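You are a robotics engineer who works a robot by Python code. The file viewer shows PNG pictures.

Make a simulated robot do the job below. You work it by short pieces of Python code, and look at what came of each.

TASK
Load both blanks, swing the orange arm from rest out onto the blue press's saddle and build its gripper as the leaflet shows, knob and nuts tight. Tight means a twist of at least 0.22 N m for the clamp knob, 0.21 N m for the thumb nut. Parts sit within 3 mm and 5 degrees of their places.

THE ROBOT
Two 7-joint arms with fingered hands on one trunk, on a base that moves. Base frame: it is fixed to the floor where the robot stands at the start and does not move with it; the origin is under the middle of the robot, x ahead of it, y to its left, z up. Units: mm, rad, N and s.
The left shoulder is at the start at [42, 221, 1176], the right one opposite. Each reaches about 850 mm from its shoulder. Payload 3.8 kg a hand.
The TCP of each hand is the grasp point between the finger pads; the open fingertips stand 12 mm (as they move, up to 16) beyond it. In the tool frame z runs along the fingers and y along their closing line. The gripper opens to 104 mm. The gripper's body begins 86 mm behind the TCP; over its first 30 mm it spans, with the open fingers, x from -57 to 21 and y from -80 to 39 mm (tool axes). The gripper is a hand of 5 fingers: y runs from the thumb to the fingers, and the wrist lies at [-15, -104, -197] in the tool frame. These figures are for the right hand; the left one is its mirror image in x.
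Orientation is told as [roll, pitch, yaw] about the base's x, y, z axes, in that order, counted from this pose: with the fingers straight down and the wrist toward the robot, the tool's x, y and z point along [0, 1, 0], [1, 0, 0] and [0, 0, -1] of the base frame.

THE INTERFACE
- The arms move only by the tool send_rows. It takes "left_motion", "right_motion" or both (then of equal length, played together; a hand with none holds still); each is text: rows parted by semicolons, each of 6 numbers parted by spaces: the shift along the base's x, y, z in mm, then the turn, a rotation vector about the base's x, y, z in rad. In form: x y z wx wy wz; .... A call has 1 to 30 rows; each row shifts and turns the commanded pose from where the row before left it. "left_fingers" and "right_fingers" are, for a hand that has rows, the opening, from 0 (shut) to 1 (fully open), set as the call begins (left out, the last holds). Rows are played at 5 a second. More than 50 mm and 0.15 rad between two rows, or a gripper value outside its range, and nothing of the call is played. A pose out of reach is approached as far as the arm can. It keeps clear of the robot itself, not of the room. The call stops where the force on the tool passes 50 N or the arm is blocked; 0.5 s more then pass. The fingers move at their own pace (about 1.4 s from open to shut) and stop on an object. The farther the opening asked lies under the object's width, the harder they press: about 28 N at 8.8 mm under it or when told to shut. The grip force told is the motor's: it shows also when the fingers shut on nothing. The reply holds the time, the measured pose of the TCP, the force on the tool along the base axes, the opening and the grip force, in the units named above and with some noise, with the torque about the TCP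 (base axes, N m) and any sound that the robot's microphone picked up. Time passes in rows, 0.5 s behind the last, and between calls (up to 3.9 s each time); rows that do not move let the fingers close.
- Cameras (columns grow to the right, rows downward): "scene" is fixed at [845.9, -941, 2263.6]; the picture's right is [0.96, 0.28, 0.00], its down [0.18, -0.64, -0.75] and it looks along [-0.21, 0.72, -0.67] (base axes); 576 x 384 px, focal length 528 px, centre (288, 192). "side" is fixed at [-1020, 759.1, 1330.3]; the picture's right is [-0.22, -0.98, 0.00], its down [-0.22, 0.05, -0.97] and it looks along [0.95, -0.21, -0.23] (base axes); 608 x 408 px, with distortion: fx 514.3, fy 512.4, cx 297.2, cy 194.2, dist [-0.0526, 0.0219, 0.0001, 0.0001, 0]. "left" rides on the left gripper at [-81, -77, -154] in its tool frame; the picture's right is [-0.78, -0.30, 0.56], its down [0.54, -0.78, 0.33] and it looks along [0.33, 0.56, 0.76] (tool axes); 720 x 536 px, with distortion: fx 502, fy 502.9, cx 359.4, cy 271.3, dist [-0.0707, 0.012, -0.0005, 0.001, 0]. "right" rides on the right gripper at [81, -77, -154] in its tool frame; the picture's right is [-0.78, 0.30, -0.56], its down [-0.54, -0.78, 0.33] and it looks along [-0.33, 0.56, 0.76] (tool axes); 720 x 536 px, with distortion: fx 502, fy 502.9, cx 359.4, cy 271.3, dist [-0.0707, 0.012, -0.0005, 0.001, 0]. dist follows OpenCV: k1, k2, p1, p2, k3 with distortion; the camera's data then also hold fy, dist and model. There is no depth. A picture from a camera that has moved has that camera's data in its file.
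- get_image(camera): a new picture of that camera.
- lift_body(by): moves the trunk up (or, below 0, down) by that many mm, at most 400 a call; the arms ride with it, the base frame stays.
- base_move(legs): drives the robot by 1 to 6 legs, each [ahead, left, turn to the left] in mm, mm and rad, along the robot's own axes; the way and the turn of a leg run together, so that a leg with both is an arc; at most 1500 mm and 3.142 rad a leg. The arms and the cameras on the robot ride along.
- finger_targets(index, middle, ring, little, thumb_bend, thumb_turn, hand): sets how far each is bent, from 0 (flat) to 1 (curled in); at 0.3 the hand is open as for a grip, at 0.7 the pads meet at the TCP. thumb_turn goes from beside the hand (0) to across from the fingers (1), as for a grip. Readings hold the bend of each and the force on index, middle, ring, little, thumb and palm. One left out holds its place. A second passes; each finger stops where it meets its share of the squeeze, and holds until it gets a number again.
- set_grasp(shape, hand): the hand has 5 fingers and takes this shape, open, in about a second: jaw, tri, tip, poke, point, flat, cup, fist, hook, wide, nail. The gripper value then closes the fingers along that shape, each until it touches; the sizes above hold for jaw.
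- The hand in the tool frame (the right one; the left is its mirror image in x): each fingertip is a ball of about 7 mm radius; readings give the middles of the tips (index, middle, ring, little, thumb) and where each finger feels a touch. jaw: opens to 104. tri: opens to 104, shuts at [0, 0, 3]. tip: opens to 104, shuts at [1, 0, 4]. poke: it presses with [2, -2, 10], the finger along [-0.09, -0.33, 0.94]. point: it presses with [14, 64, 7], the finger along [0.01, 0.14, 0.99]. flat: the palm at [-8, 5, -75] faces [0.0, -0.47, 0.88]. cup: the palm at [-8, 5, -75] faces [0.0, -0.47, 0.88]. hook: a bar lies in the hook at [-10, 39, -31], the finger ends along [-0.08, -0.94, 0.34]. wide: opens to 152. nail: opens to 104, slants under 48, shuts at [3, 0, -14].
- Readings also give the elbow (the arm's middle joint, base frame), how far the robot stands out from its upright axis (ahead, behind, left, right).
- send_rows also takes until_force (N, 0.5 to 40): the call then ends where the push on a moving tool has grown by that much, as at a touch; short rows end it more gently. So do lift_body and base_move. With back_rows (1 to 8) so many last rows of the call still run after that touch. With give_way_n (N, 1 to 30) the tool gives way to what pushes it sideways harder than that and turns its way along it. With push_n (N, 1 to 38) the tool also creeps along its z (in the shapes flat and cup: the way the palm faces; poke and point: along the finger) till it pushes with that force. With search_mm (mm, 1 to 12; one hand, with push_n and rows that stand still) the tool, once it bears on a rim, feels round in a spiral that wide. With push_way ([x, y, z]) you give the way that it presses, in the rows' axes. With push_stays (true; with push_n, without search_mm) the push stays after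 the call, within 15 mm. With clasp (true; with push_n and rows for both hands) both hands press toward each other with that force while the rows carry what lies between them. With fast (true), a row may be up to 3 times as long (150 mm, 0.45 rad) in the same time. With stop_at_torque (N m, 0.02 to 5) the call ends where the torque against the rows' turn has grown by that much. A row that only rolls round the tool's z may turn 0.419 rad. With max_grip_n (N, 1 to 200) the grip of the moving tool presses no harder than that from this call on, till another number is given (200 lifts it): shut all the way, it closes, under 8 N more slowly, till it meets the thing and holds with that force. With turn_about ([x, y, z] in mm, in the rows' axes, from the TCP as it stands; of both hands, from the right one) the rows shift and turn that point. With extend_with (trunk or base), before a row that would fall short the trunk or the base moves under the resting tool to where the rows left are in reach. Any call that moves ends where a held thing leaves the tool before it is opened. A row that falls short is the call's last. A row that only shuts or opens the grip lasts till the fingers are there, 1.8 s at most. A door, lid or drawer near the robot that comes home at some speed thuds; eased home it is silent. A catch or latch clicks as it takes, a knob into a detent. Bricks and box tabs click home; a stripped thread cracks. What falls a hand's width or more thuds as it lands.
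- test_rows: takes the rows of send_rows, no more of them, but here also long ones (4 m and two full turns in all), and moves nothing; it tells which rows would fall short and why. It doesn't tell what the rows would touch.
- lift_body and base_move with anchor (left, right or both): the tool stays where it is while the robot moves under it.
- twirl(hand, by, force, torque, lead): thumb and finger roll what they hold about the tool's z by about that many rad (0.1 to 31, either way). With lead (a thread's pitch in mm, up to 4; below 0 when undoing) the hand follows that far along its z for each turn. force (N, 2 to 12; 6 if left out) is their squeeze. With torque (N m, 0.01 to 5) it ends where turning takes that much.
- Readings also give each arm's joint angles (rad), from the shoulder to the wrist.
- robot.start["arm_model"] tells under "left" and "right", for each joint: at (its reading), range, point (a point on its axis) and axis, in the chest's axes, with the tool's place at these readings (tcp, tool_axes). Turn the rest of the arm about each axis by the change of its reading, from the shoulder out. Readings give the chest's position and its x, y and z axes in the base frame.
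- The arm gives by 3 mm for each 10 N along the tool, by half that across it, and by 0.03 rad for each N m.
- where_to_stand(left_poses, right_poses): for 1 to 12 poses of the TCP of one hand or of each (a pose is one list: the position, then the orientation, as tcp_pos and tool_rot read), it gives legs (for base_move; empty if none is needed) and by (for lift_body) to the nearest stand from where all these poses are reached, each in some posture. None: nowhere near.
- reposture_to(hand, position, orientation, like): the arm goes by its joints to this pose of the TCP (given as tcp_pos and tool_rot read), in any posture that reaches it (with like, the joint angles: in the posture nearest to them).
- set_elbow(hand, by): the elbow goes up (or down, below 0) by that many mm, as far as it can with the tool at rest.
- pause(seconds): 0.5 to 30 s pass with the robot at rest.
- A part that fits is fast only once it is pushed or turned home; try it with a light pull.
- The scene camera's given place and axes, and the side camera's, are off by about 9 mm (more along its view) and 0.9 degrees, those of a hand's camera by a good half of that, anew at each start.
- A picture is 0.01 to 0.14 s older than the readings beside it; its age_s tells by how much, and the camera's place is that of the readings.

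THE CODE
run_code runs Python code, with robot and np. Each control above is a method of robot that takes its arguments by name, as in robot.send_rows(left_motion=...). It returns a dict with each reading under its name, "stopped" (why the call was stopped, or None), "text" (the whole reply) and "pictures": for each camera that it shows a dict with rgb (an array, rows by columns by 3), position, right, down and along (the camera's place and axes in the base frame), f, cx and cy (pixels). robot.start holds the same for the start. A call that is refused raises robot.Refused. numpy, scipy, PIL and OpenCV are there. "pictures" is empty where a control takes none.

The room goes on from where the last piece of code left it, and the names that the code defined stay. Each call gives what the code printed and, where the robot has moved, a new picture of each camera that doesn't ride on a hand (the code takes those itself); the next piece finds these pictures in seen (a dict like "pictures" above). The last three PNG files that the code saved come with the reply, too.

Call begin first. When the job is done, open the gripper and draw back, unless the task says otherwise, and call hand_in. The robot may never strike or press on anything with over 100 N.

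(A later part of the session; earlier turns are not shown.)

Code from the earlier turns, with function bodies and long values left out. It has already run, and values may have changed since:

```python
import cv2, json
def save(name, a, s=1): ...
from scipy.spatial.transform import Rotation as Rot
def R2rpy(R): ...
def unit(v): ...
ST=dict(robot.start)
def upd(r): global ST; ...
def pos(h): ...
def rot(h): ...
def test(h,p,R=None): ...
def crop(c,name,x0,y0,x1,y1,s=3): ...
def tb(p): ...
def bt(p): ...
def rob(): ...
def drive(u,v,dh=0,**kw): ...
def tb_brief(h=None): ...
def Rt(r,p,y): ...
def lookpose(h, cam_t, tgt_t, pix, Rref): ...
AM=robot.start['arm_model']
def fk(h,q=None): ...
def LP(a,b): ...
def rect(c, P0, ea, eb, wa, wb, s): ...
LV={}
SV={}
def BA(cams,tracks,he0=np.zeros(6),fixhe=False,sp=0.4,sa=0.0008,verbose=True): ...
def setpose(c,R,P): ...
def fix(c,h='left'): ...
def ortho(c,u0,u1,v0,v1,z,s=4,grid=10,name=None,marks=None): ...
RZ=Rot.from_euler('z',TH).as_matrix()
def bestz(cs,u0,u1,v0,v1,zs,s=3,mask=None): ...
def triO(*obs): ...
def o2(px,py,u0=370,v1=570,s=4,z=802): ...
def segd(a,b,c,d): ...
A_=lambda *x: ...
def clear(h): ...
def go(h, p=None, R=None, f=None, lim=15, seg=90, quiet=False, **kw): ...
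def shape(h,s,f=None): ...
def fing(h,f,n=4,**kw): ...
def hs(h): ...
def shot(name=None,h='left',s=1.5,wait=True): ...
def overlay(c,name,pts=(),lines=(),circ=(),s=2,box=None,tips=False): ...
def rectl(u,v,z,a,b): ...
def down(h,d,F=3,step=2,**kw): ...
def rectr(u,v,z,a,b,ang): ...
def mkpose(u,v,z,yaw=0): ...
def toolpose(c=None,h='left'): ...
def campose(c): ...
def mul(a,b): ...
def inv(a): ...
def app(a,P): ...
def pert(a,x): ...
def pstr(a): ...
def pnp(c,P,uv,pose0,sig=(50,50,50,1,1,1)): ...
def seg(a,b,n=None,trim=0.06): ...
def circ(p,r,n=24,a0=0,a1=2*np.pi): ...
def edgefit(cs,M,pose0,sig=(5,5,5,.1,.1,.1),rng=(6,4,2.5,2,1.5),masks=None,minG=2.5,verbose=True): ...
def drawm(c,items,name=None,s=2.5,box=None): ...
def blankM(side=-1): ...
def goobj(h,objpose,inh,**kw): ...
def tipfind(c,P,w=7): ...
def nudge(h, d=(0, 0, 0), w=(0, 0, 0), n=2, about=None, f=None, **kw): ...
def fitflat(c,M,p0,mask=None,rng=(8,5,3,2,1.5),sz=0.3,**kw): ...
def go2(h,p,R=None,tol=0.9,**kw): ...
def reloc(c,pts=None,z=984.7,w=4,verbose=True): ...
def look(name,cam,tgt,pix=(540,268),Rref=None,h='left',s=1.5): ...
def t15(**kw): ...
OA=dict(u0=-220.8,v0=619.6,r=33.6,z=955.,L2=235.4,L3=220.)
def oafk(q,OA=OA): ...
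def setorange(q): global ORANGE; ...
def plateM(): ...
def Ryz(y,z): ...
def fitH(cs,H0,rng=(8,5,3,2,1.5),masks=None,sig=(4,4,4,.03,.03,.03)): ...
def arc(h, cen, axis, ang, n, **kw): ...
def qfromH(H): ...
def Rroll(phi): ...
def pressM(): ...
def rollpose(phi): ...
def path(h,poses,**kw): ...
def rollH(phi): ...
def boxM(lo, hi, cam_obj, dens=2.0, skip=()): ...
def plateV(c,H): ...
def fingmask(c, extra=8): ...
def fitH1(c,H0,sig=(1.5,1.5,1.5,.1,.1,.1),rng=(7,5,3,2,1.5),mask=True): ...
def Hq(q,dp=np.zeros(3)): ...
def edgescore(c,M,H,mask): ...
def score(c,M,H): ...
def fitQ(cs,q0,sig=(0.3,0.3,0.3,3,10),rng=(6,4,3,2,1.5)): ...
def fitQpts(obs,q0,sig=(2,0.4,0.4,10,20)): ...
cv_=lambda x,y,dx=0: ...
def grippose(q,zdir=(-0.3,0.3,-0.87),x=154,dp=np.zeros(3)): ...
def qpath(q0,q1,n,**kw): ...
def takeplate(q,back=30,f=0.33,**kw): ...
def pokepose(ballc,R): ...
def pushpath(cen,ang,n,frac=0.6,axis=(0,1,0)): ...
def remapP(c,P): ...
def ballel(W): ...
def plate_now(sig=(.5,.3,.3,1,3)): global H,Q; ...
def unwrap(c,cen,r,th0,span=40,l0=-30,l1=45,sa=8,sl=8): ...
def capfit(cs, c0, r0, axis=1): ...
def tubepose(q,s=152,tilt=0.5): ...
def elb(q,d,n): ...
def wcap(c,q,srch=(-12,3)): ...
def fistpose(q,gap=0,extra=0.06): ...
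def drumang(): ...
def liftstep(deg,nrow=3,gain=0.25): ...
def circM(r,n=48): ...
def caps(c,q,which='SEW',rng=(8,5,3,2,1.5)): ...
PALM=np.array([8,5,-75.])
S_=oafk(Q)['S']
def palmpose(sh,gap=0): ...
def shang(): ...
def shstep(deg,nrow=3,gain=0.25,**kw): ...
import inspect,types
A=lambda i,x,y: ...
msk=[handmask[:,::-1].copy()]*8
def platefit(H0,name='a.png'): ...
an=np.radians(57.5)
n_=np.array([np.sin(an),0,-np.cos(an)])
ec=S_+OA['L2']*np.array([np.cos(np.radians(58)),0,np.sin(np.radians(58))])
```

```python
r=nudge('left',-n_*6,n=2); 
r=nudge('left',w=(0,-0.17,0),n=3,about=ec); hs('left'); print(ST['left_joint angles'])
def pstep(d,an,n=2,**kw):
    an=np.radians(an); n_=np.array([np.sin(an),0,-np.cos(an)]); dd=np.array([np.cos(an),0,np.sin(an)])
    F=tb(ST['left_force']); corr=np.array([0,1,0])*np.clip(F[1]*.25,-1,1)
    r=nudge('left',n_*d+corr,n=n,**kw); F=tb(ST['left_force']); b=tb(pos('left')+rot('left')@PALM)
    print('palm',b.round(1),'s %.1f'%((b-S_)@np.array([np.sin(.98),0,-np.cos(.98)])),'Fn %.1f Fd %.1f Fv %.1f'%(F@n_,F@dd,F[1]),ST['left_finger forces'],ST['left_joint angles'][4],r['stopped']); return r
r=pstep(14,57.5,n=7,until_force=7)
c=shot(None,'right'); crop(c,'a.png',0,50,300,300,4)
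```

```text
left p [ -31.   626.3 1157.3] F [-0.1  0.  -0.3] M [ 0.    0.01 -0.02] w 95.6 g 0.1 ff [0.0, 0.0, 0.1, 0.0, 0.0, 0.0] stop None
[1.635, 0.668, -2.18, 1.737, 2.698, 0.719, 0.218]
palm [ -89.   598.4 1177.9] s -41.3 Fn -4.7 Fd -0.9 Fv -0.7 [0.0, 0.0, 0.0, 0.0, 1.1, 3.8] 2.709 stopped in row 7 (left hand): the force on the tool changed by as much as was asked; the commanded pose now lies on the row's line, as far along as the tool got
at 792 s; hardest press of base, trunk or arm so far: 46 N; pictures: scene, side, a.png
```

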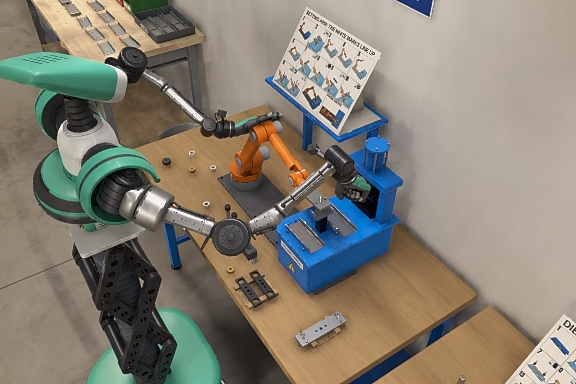

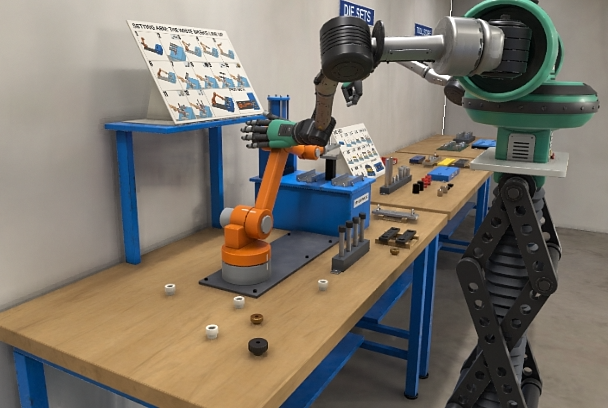

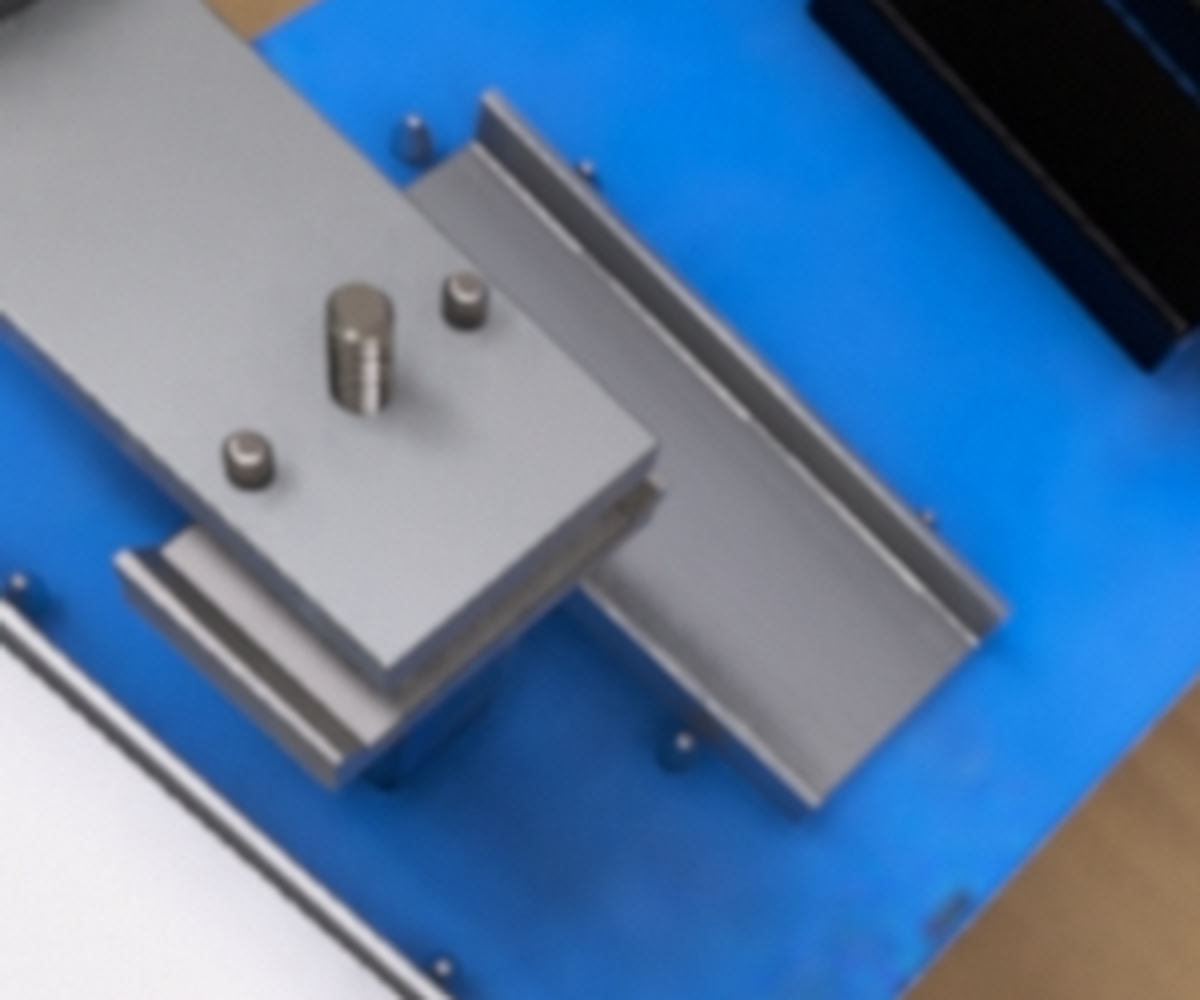

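```python
print(SV['r6'].keys())
c6=SV['r6']; print(tb(c6['tcp']),R2rpy(RZ.T@c6['R']))
```

```text
dict_keys(['position', 'right', 'down', 'along', 'f', 'cx', 'cy', 'fy', 'dist', 'model', 'age_s', 'rgb', 'tcp', 'R', 'hand'])
[ 441.068  380.643 1101.   ] [-0.099  0.096 -0.198]
at 792 s; hardest press of base, trunk or arm so far: 46 N; pictures: none, as the robot has not moved
```

```python
go('right',(450,400,1210),Rt(-0.1,0.15,0.1)); go('right',(445,410,1105),Rt(-0.1,0.0,0.05))
c=shot(None,'right'); save('b.png',c['rgb'],1.5)
for k in range(3):
    r=pstep(3,57); assert not r['stopped']
c=shot(None,'right'); save('a.png',c['rgb'],2)
```

```text
right at [ 451.5  399.3 1209.8] err 1.7 0.007 clear (322, 'wrist-orange4') elb [ 490.   46. 1252.] q [-0.152, 1.084, 0.581, 2.065, 1.14, -1.639, 0.042]
right at [ 443.6  410.  1104.5] err 1.5 0.006 clear (268, 'cam-orange4') elb [ 445.   -3. 1190.] q [-0.347, 0.799, 0.538, 2.131, 0.852, -1.332, -0.003]
palm [ -89.5  596.2 1178.1] s -41.8 Fn -5.5 Fd 1.0 Fv 1.5 [0.1, 0.1, 0.0, 0.1, 0.3, 5.9] 2.716 None
palm [ -89.3  596.5 1178. ] s -41.5 Fn -8.9 Fd 1.0 Fv 0.1 [0.0, 0.0, 0.0, 0.0, 1.4, 8.3] 2.719 None
palm [ -86.2  596.5 1177.6] s -38.8 Fn -10.9 Fd 2.0 Fv -0.6 [0.0, 0.0, 0.0, 0.0, 3.2, 12.0] 2.728 None
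at 800 s; hardest press of base, trunk or arm so far: 46 N; pictures: scene, side, b.png, a.png
```

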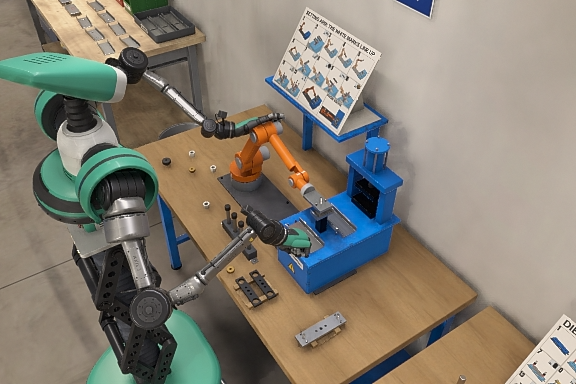

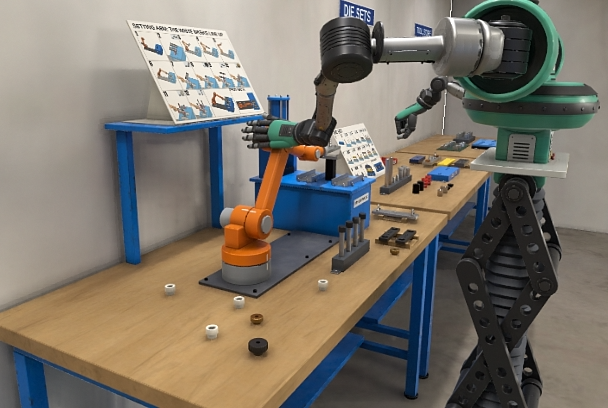

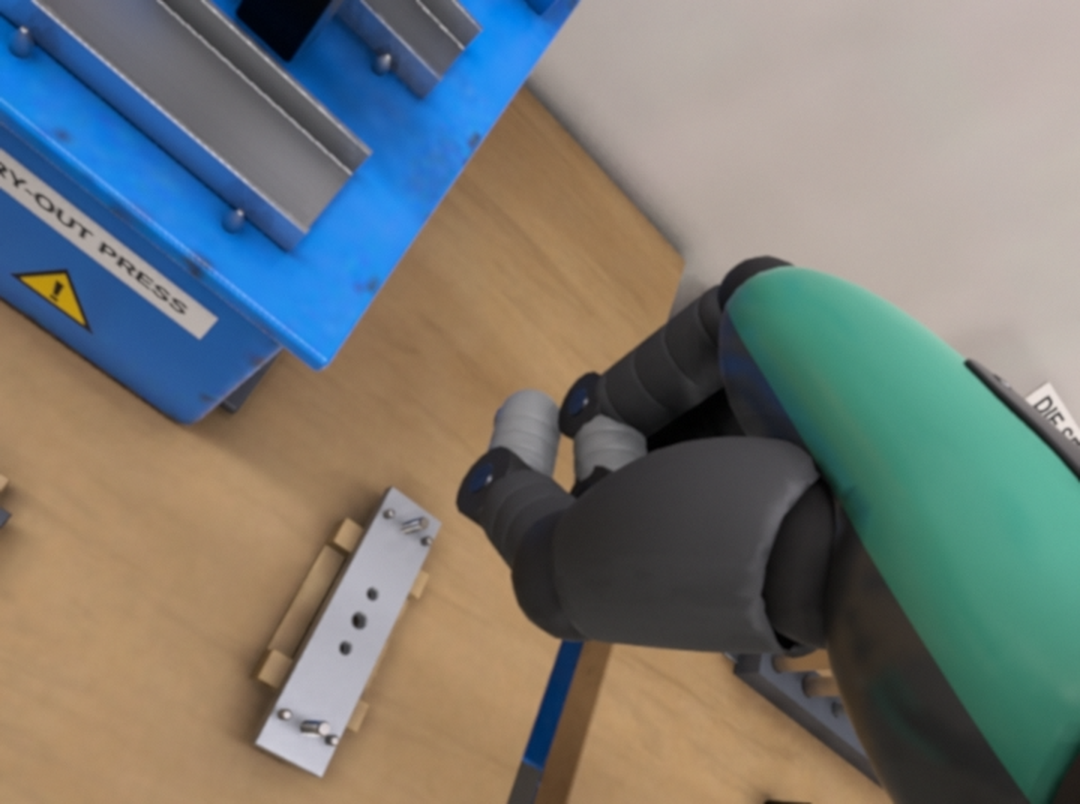

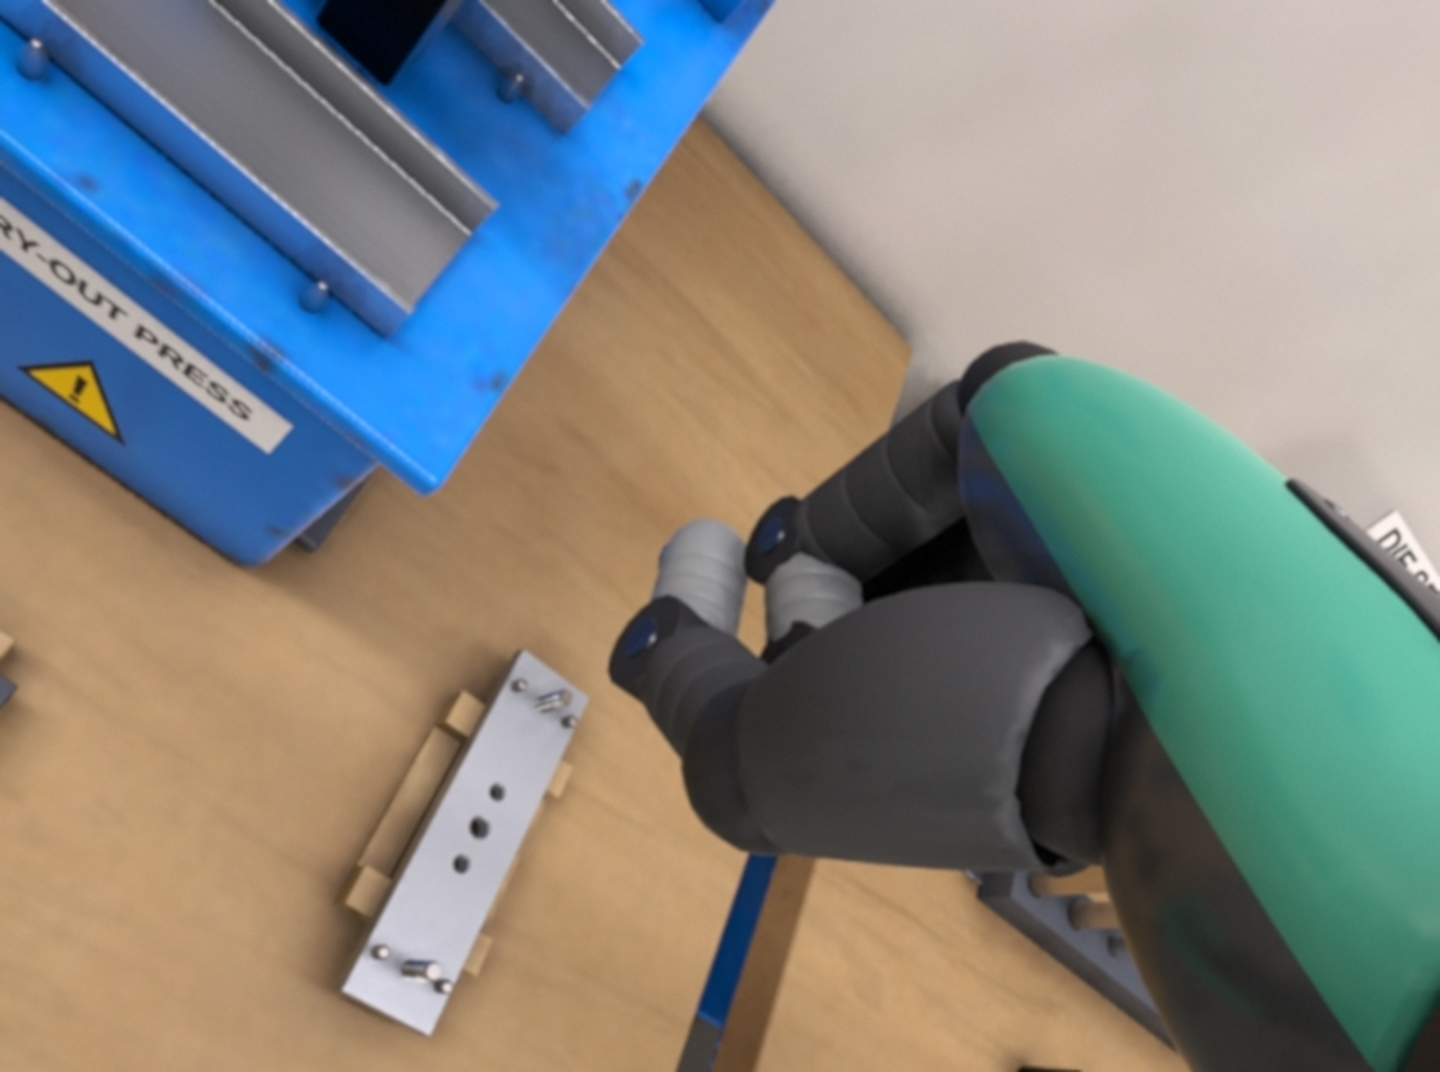

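```python
for cam in [(430,450,1200),(480,500,1200),(520,520,1180)]:
    p,R=lookpose('right',cam,(300,619,1070),(170,140),Rt(0,0,0.2))
    print(cam,tb(p).round(),R2rpy(RZ.T@R),test('right',p,R).split('\n')[0])
```

```text
(430, 450, 1200) [ 429.  585. 1066.] [ 0.246 -0.336  0.318] every row is in reach
(480, 500, 1200) [ 433.  610. 1052.] [ 0.439 -0.258  0.471] right hand would fall short: row 3 (row 3: the arm is stretched; short by 11.0 mm and 0.035 rad; the last pose is in reach with the trunk moved by -50.0 mm; with extend_with the robot looks for a place from which the rows are in reach)
(520, 520, 1180) [ 441.  620. 1039.] [ 0.572 -0.313  0.552] right hand would fall short: row 4 (row 4: the arm is stretched; short by 43.0 mm and 0.192 rad; the last pose is in reach with the trunk moved by -250.0 mm; with extend_with the robot looks for a place from which the rows are in reach)
at 800 s; hardest press of base, trunk or arm so far: 46 N; pictures: scene, side
```

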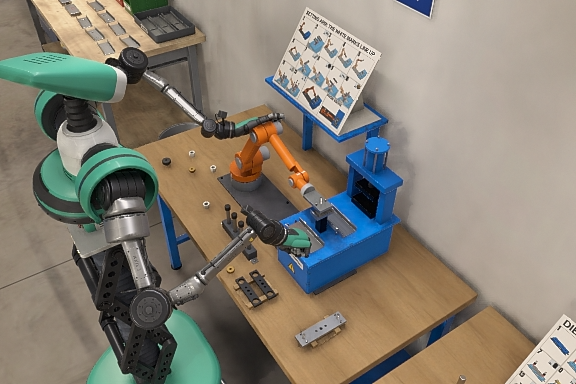

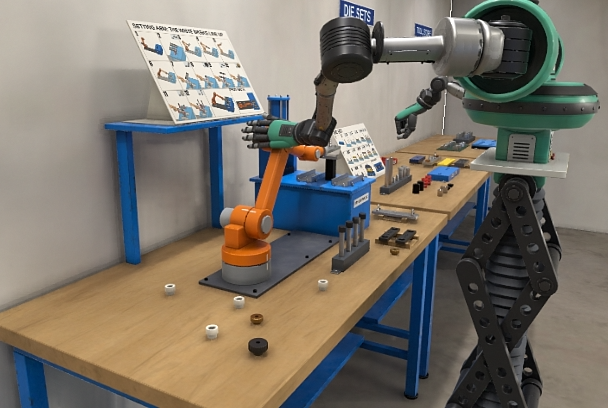

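```python
c=look('rl',(430,440,1195),(300,619,1070),(170,140),Rt(0,0,0.2),h='right',s=0); crop(c,'a.png',20,20,320,270,4); hs('left')
```

```text
rl tcp [ 430.  580. 1066.] [ 0.239 -0.374  0.304]
right at [ 431.6  579.7 1062.5] err 3.7 0.012 clear (180, 'wrist-box0') elb [ 413.  138. 1178.] q [0.323, 0.681, 0.176, 1.223, 1.433, -1.07, -0.792]
left p [ -21.5  627.8 1150.5] F [-7.2 -2.1  6.2] M [-0.12  0.29 -0.12] w 95.6 g 0.1 ff [0.1, 0.0, 0.2, 0.0, 0.5, 8.8] stop None
at 803 s; hardest press of base, trunk or arm so far: 46 N; pictures: scene, side, a.png
```

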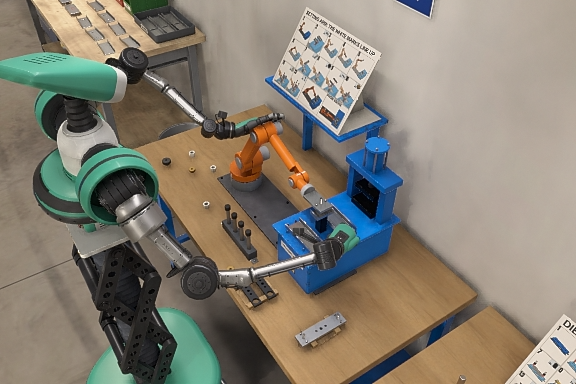

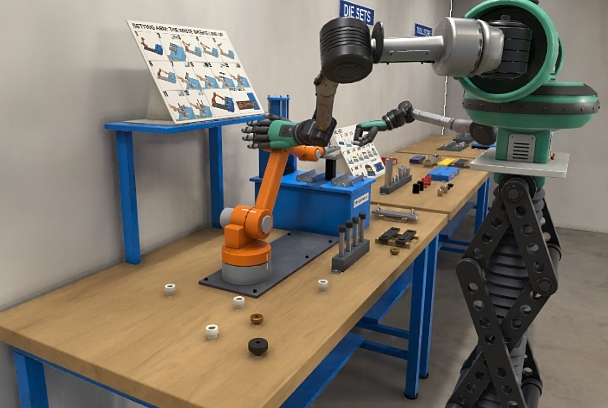

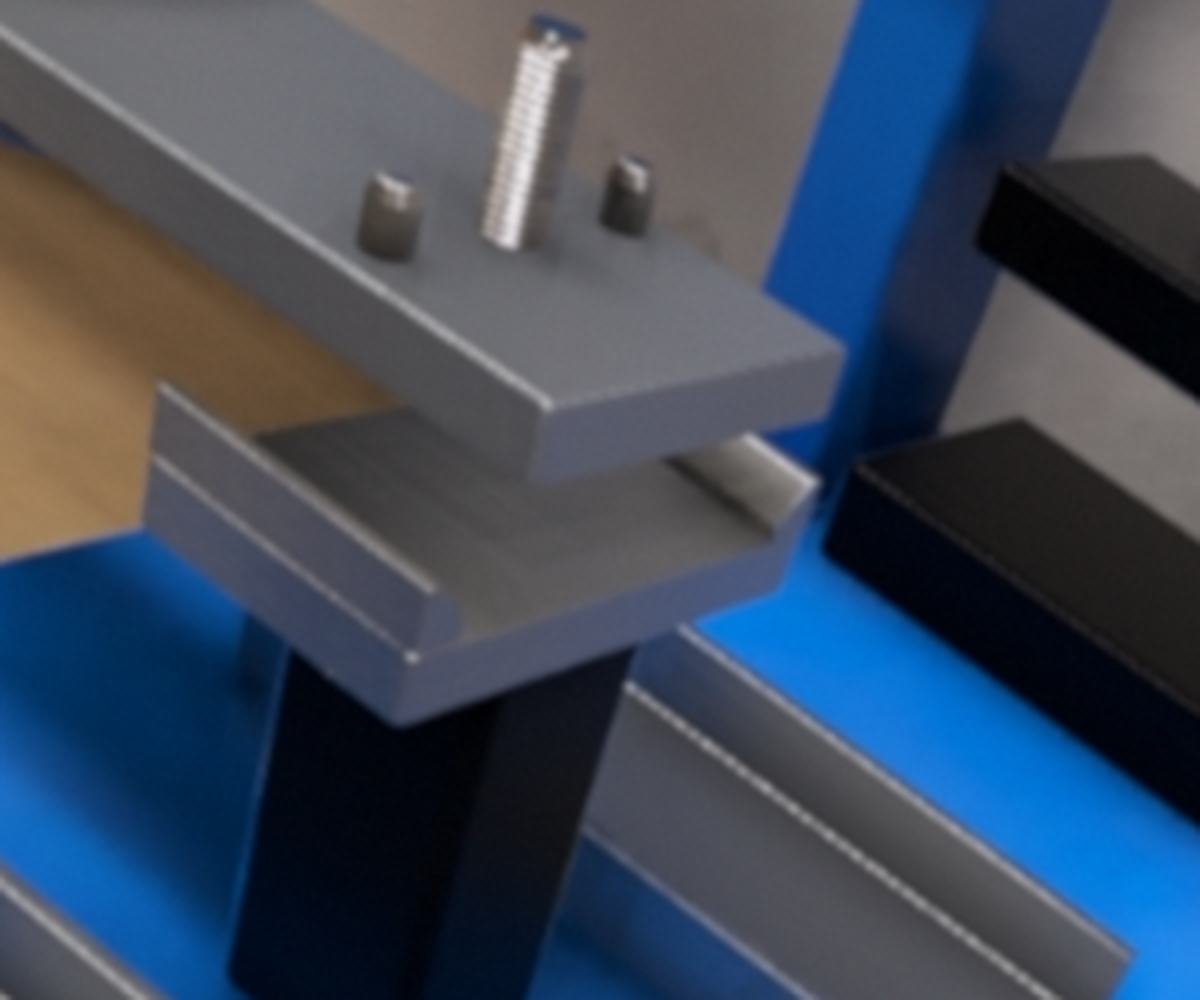

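```python
for k in range(2):
    r=pstep(3,56.5); assert not r['stopped']
c=shot(None,'right'); crop(c,'a.png',20,20,320,270,4)
```

```text
palm [ -83.4  596.5 1174.6] s -34.8 Fn -8.9 Fd 1.0 Fv 0.8 [0.0, 0.1, 0.0, 0.1, 0.4, 9.5] 2.717 None
palm [ -81.6  597.4 1174. ] s -33.0 Fn -11.2 Fd 2.4 Fv 0.5 [0.1, 0.0, 0.0, 0.0, 0.3, 10.4] 2.719 None
at 806 s; hardest press of base, trunk or arm so far: 46 N; pictures: scene, side, a.png
```

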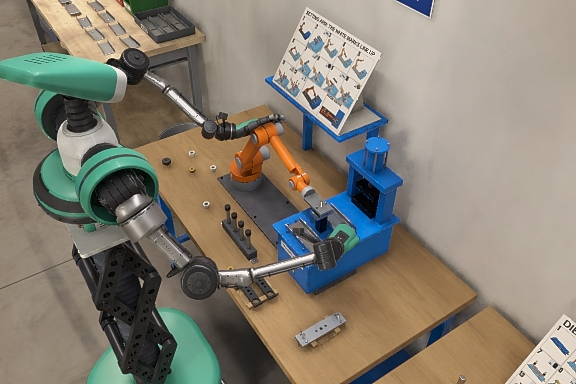

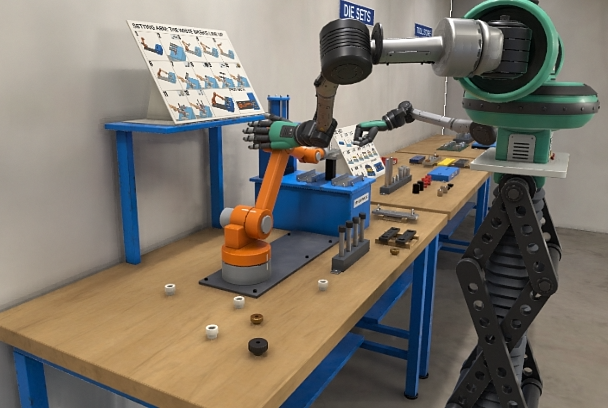

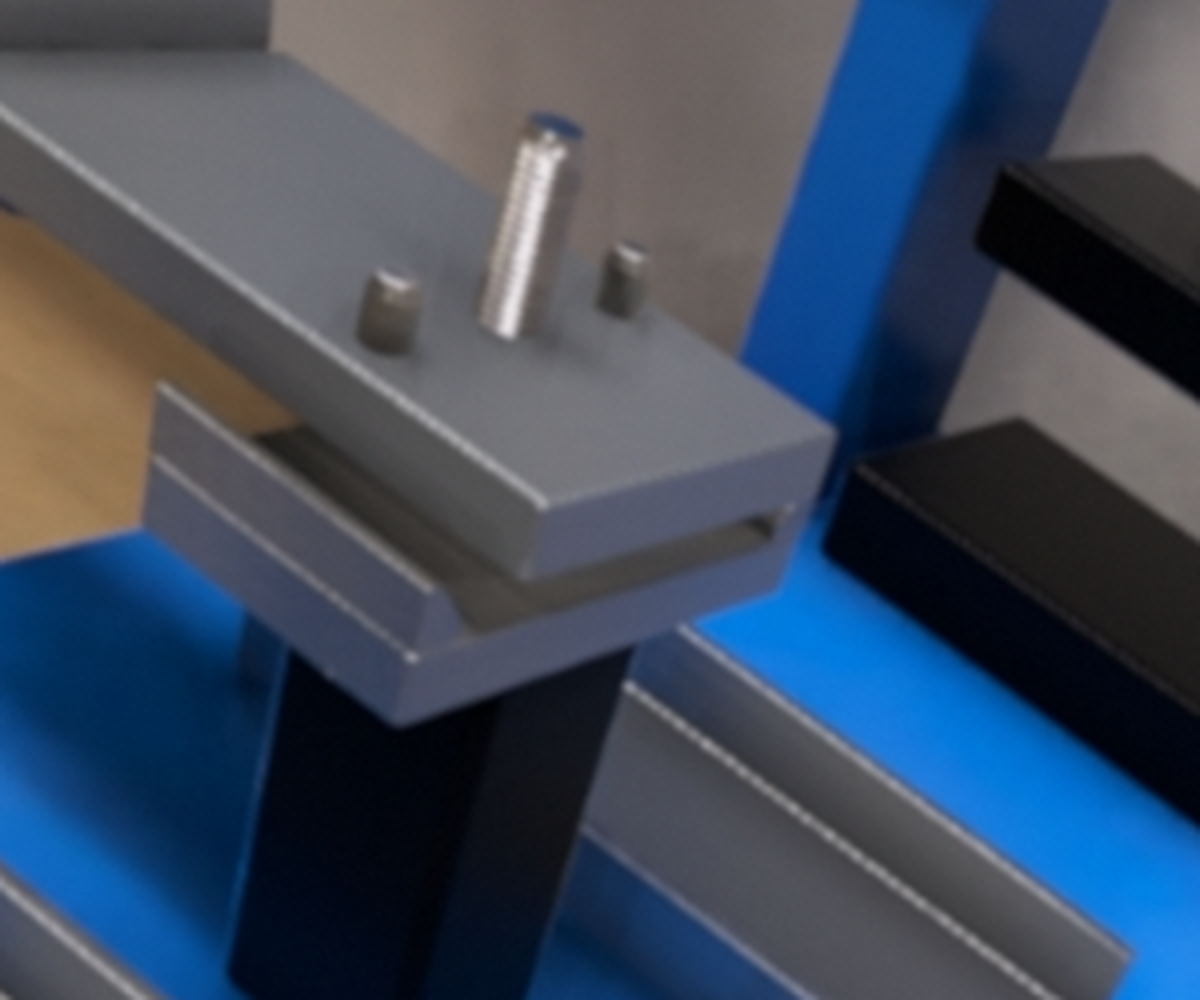

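```python
for k in range(3):
    r=pstep(2,56); assert not r['stopped']
    if np.linalg.norm(ST['left_force'])>14: break
c=shot(None,'right'); crop(c,'a.png',20,20,320,270,4); hs('left')
```

```text
palm [ -78.   596.8 1173.3] s -29.6 Fn -10.2 Fd 3.1 Fv -0.7 [0.0, 0.0, 0.0, 0.1, 1.0, 9.7] 2.723 None
palm [ -77.3  596.  1172.3] s -28.5 Fn -10.2 Fd 4.1 Fv 0.4 [0.0, 0.0, 0.0, 0.0, 0.5, 10.4] 2.724 None
palm [ -76.7  595.9 1172.4] s -28.0 Fn -13.6 Fd 3.2 Fv -0.2 [0.0, 0.0, 0.0, 0.0, 1.0, 12.5] 2.726 None
left p [ -12.2  626.4 1147.2] F [-8.5  1.1  9.9] M [-0.26  0.61 -0.26] w 95.6 g 0.0 ff [0.1, 0.1, 0.0, 0.0, 1.4, 12.5] stop None
at 809 s; hardest press of base, trunk or arm so far: 46 N; pictures: scene, side, a.png
```

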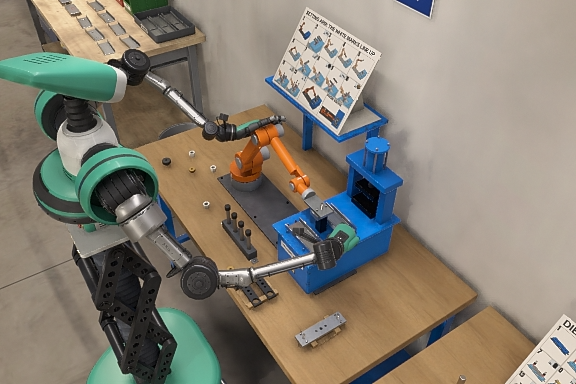

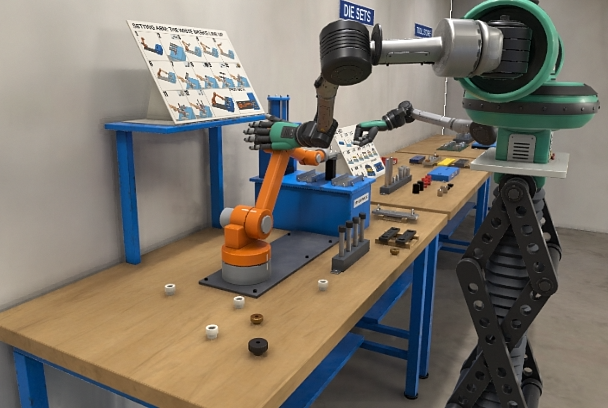

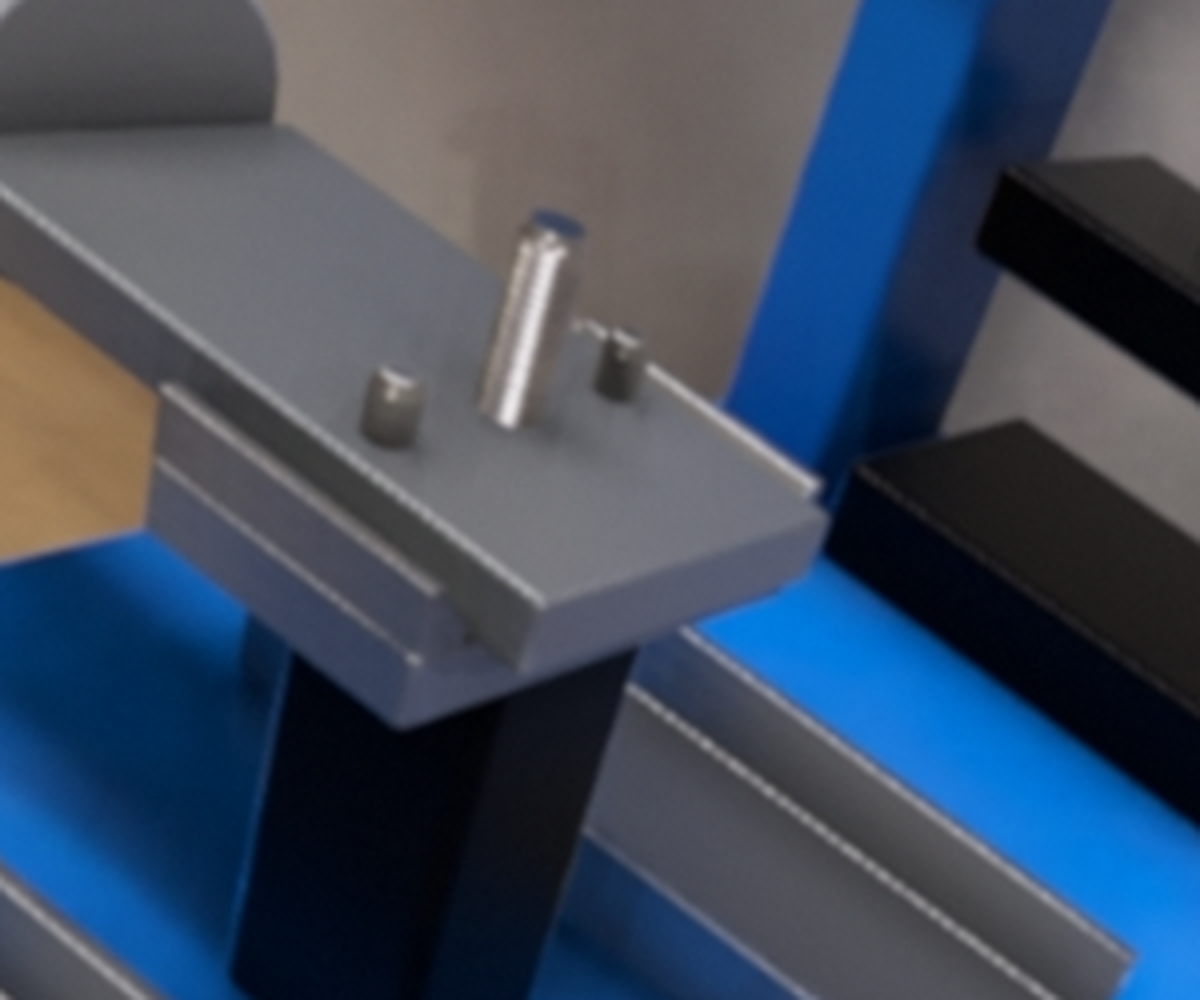

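```python
cA=c
def shift(cA,cB,box):
    x0,y0,x1,y1=box
    a=cv2.cvtColor(cA['rgb'],cv2.COLOR_RGB2GRAY).astype('f4')[y0:y1,x0:x1]; b=cv2.cvtColor(cB['rgb'],cv2.COLOR_RGB2GRAY).astype('f4')[y0:y1,x0:x1]
    W=np.eye(2,3,dtype='f4')
    try: cc,W=cv2.findTransformECC(a,b,W,cv2.MOTION_TRANSLATION,(3,100,1e-5),None,3)
    except Exception as e: return None
    return W[:,2].round(2)
r=pstep(1.5,55.5)
cB=shot(None,'right'); crop(cB,'a.png',20,20,320,270,4); hs('left')
print('stud',shift(cA,cB,(105,65,170,135)),'post',shift(cA,cB,(70,180,190,270)),'wrist',shift(cA,cB,(20,20,100,80)))
```

```text
palm [ -76.5  595.9 1172.2] s -27.8 Fn -16.1 Fd 3.7 Fv 0.8 [0.0, 0.0, 0.0, 0.1, 3.5, 16.1] 2.731 None
left p [ -12.3  627.  1146.3] F [-11.5  -0.9  11.5] M [-0.31  0.67 -0.26] w 95.6 g 0.1 ff [0.1, 0.0, 0.0, 0.1, 1.0, 15.1] stop None
stud [1.38 1.38] post [1.15 1.11] wrist [1.39 1.23]
at 810 s; hardest press of base, trunk or arm so far: 46 N; pictures: scene, side, a.png
```

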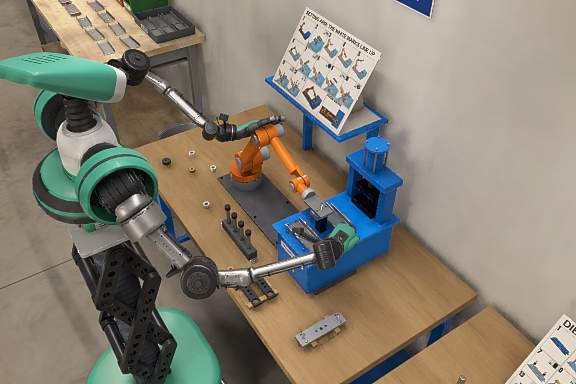

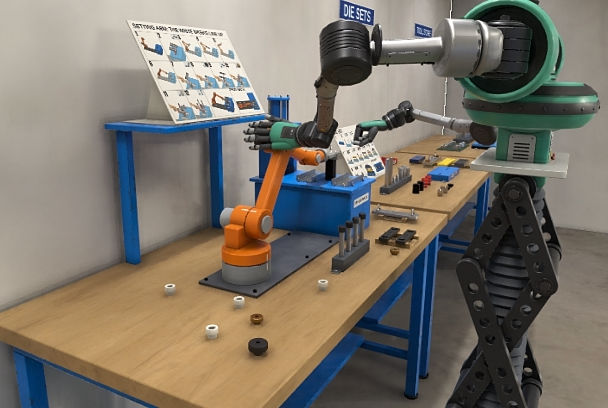

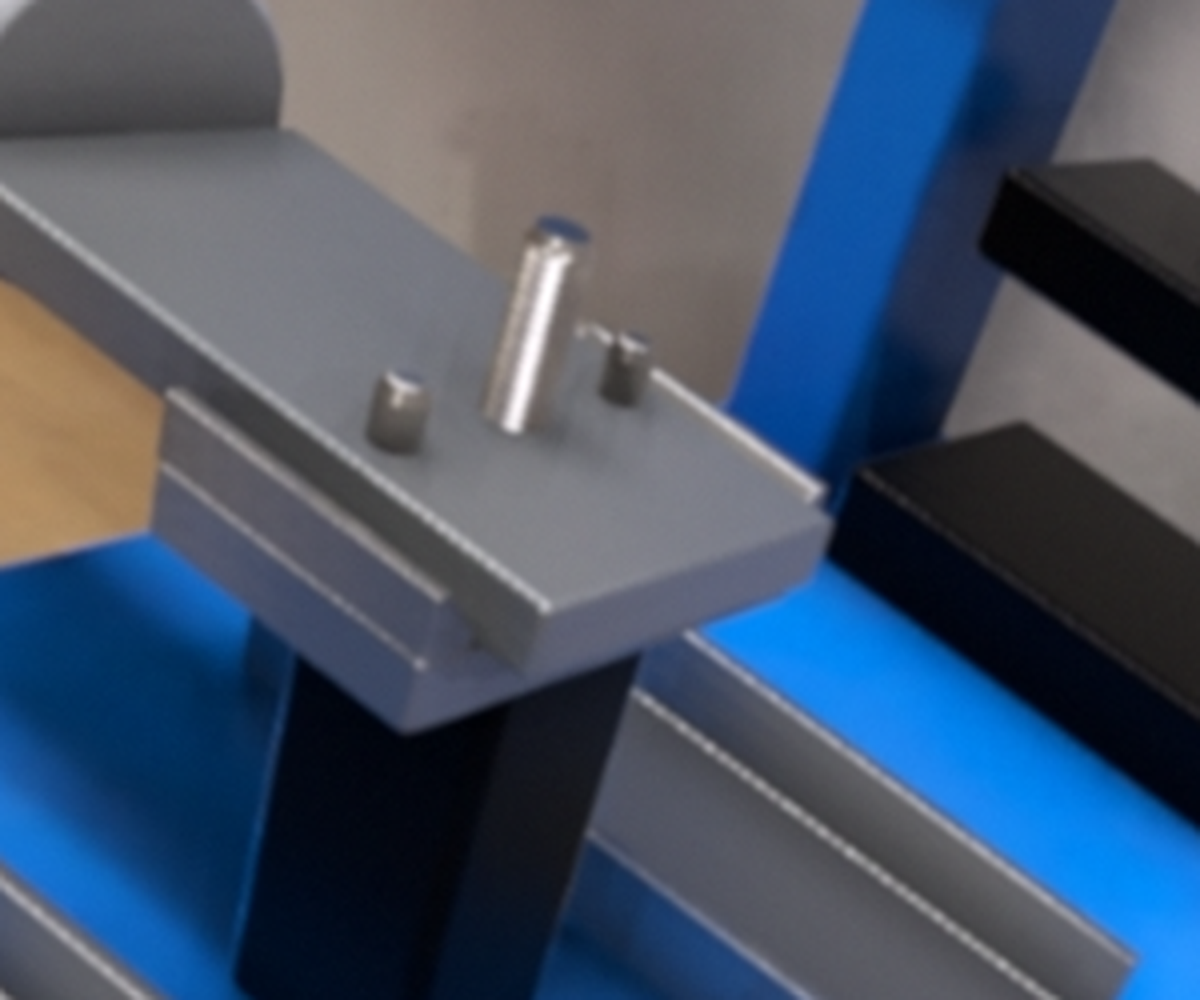

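```python
Q=np.radians([0,55,-75.2,20.2,0.3]); setorange(Q)
an=np.radians(55); n_=np.array([np.sin(an),0,-np.cos(an)])
r=nudge('left',-n_*15,n=3); r=nudge('left',-n_*35+A_(0,0,15),n=3); hs('left')
cC=shot(None,'right'); print('stud',shift(cB,cC,(105,65,170,135)),'post',shift(cB,cC,(70,180,190,270)),'wrist',shift(cB,cC,(20,20,100,80)))
go('left',(-90,600,1290)); go('left',(-120,450,1300))
print(R2rpy(RZ.T@rot('left')))
print(test('left',bt((-120,400,1250)),Rt(0,0,0)))
```

```text
left p [ -46.6  627.1 1184.6] F [ 0.3 -0.1 -0.9] M [-0.01  0.02  0.  ] w 95.6 g 0.1 ff [0.0, 0.0, 0.1, 0.0, 0.0, 0.0] stop None
stud [-5.01 -5.18] post [-4.39 -4.27] wrist [-4.72 -4.25]
left at [ -90.2  599.2 1290.6] err 1.0 0.002 clear (164, 'wrist-orange2') elb [-415.  220. 1501.] q [2.278, 0.799, -2.55, 2.028, 2.871, 0.599, 0.314]
left at [-104.1  543.  1292.1] err 94.6 0.025 clear (199, 'wrist-orange2') elb [-456.  177. 1476.] q [2.327, 1.019, -2.566, 2.236, 2.869, 0.632, 0.141]
[-1.164 -0.236  0.427]
left hand would fall short: row 1, 2, 3, 4, 5 (row 1: joint 3, 5 at its end (1 is at the shoulder); short by 28.0 mm and 0.227 rad; another posture of the arm reaches the last pose; with extend_with the robot looks for a place from which the rows are in reach)
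left fingertips at the last pose, as now bent (base frame): [[246.0, 446.0, 1272.0], [236.0, 467.0, 1267.0], [214.0, 476.0, 1271.0], [183.0, 475.0, 1285.0], [242.0, 396.0, 1295.0]]
at 816 s; hardest press of base, trunk or arm so far: 46 N; pictures: scene, side
```

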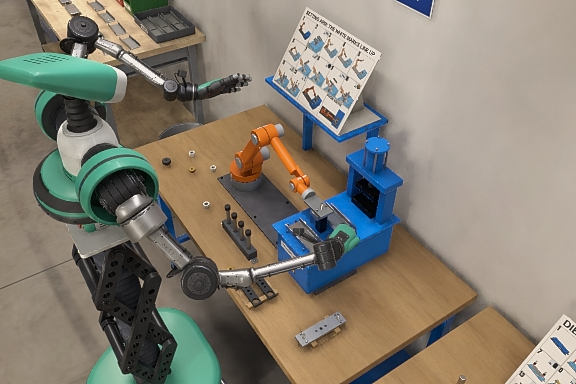

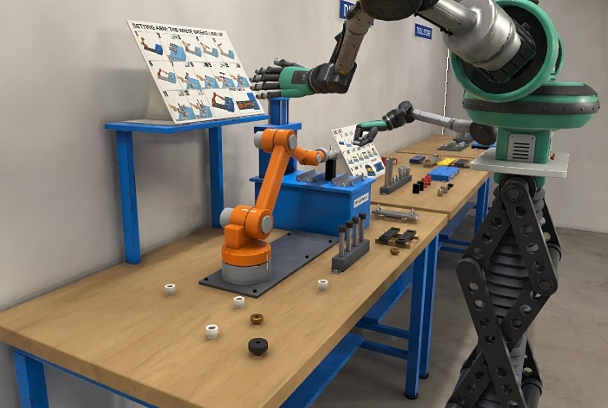

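```python
go('right',(440,520,1180),Rt(0.1,-0.1,0.2)); go('right',(370,360,1250),Rt(0,0,0))
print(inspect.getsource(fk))
qr=np.array(ST['right_joint angles']); 
print(fk('right')[0][-1] if False else '')
import itertools
res=[]
ref=tb(fk('right',qr)[0]); 
for s in itertools.product([1,-1],repeat=7):
    P=tb(fk('left',qr*np.array(s))[0]); m=P.copy(); m[:,0]=2*rob()[0]-m[:,0]
    res.append((np.abs(m-ref).sum(),s))
print(sorted(res)[:4], rob())
```

```text
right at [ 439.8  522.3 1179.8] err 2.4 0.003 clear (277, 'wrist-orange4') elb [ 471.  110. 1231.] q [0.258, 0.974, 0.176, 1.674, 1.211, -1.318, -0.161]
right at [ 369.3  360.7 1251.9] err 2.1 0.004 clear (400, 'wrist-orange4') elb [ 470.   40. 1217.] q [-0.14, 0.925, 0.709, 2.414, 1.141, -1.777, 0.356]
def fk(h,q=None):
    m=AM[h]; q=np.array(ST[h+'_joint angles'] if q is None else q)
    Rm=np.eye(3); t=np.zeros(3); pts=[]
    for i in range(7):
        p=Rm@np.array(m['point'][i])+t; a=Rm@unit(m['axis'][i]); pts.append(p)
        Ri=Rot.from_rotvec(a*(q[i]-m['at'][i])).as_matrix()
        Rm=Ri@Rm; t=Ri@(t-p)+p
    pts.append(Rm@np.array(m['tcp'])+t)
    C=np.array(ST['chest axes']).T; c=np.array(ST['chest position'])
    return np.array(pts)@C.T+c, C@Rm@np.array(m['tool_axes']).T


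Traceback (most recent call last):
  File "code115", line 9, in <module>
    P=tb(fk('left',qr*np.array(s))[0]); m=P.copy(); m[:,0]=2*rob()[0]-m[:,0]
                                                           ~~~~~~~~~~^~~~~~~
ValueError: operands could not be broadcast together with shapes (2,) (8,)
at 821 s; hardest press of base, trunk or arm so far: 46 N; pictures: scene, side
```

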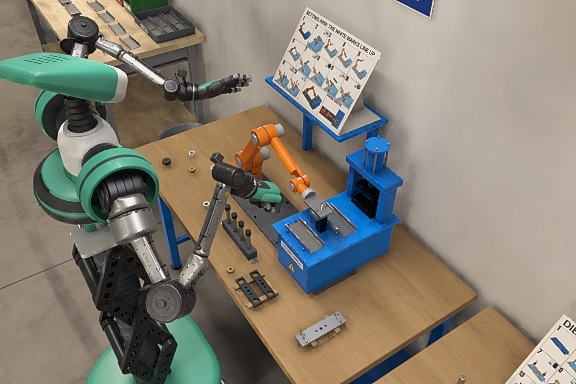

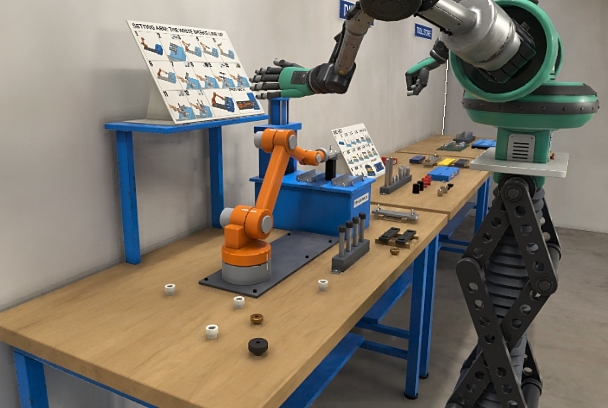

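```python
print(rob()); u0=tb(ST['chest position'])[0]
res=[]
for s in itertools.product([1,-1],repeat=7):
    P=tb(fk('left',qr*np.array(s))[0]); m=P.copy(); m[:,0]=2*u0-m[:,0]
    res.append((round(np.abs(m-ref).sum()),s))
print(sorted(res)[:4])
print(AM['left']['range'],AM['right']['range'])
```

```text
(array([ 6.821, 27.952]), np.float64(0.0006613311487756457))
[(4, (1, 1, 1, 1, 1, 1, 1)), (31, (1, 1, 1, 1, 1, 1, -1)), (279, (1, 1, 1, 1, -1, -1, 1)), (325, (1, 1, 1, 1, -1, -1, -1))]
[[-1.15192, 2.96706], [-0.40143, 2.56563], [-2.56563, 2.56563], [0.03491, 2.51327], [-2.86234, 2.86234], [-2.00713, 2.00713], [-3.00197, 3.00197]] [[-1.15192, 2.96706], [-0.40143, 2.56563], [-2.56563, 2.56563], [0.03491, 2.51327], [-2.86234, 2.86234], [-2.00713, 2.00713], [-3.00197, 3.00197]]
at 821 s; hardest press of base, trunk or arm so far: 46 N; pictures: none, as the robot has not moved
```

```python
drive(7,-230)
shape('left','fist')
qn=np.array([0.1,0.9,0.45,2.1,1.1,-1.65,0.1])
P,Rr=fk('left',qn); print(tb(P[-1]),R2rpy(RZ.T@Rr))
pt=bt((-300,170,1260)); Rn=Rt(0,0,0)
r=upd(robot.reposture_to(hand='left',position=[float(x) for x in pt],orientation=[float(x) for x in R2rpy(Rn)],like=[float(x) for x in qn])); tb_brief('left')
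```

```text
drive (array([   2.136, -225.685]), np.float64(-0.007338668851224361)) None
[-383.215  178.313 1231.14 ] [-0.046 -0.024 -0.136]
left p [-300.665  170.457 1258.9  ] F [-0.545  0.321 -0.3  ] M [-0.041  0.017  0.03 ] w 96.0 g 0.1 elb [-499.063 -174.562 1339.6  ] q [0.236, 1.381, 0.084, 2.292, 1.216, -1.445, 0.703] stop None
at 829 s; hardest press of base, trunk or arm so far: 46 N; pictures: scene, side
```

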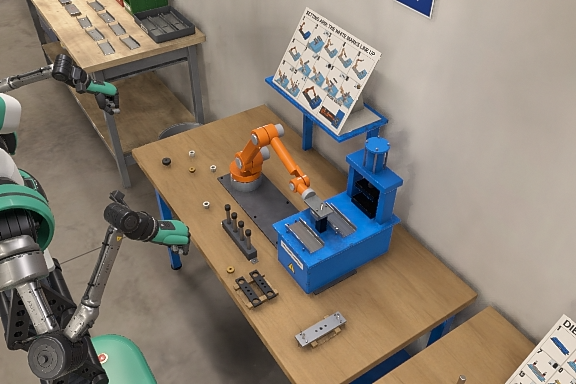

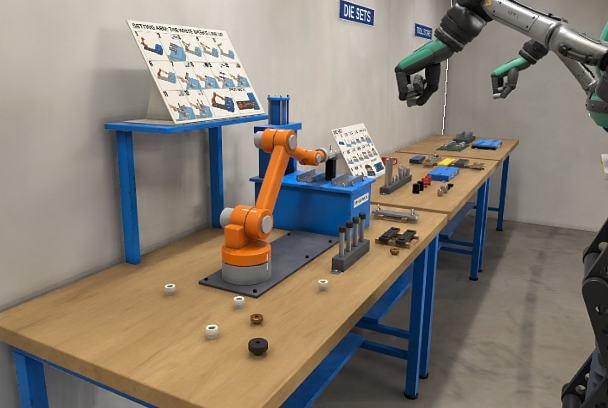

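```python
print(LV.keys())
ims=[]
for k,c in LV.items():
    if isinstance(k,tuple):
        a,b=k; ims.append((k,rect(c,LP(a-105,b-105),[1,0,0],[0,-.5,-.866],210,210,4.5)))
ims.sort(key=lambda x:(x[0][1],x[0][0])); print([k for k,_ in ims])
L_=[i for _,i in ims]
while len(L_)%2: L_.append(np.zeros_like(L_[0]))
for j,nm in zip(range(len(L_)-6,len(L_),2),'abc'): save(nm+'.png',np.hstack(L_[j:j+2]))
```

```text
dict_keys([(330, 110), (330, 210), (375, 245), (200, 130), (190, 230), (75, 110), (75, 205)])
[(75, 110), (330, 110), (200, 130), (75, 205), (330, 210), (190, 230), (375, 245)]
at 829 s; hardest press of base, trunk or arm so far: 46 N; pictures: a.png, b.png, c.png
```

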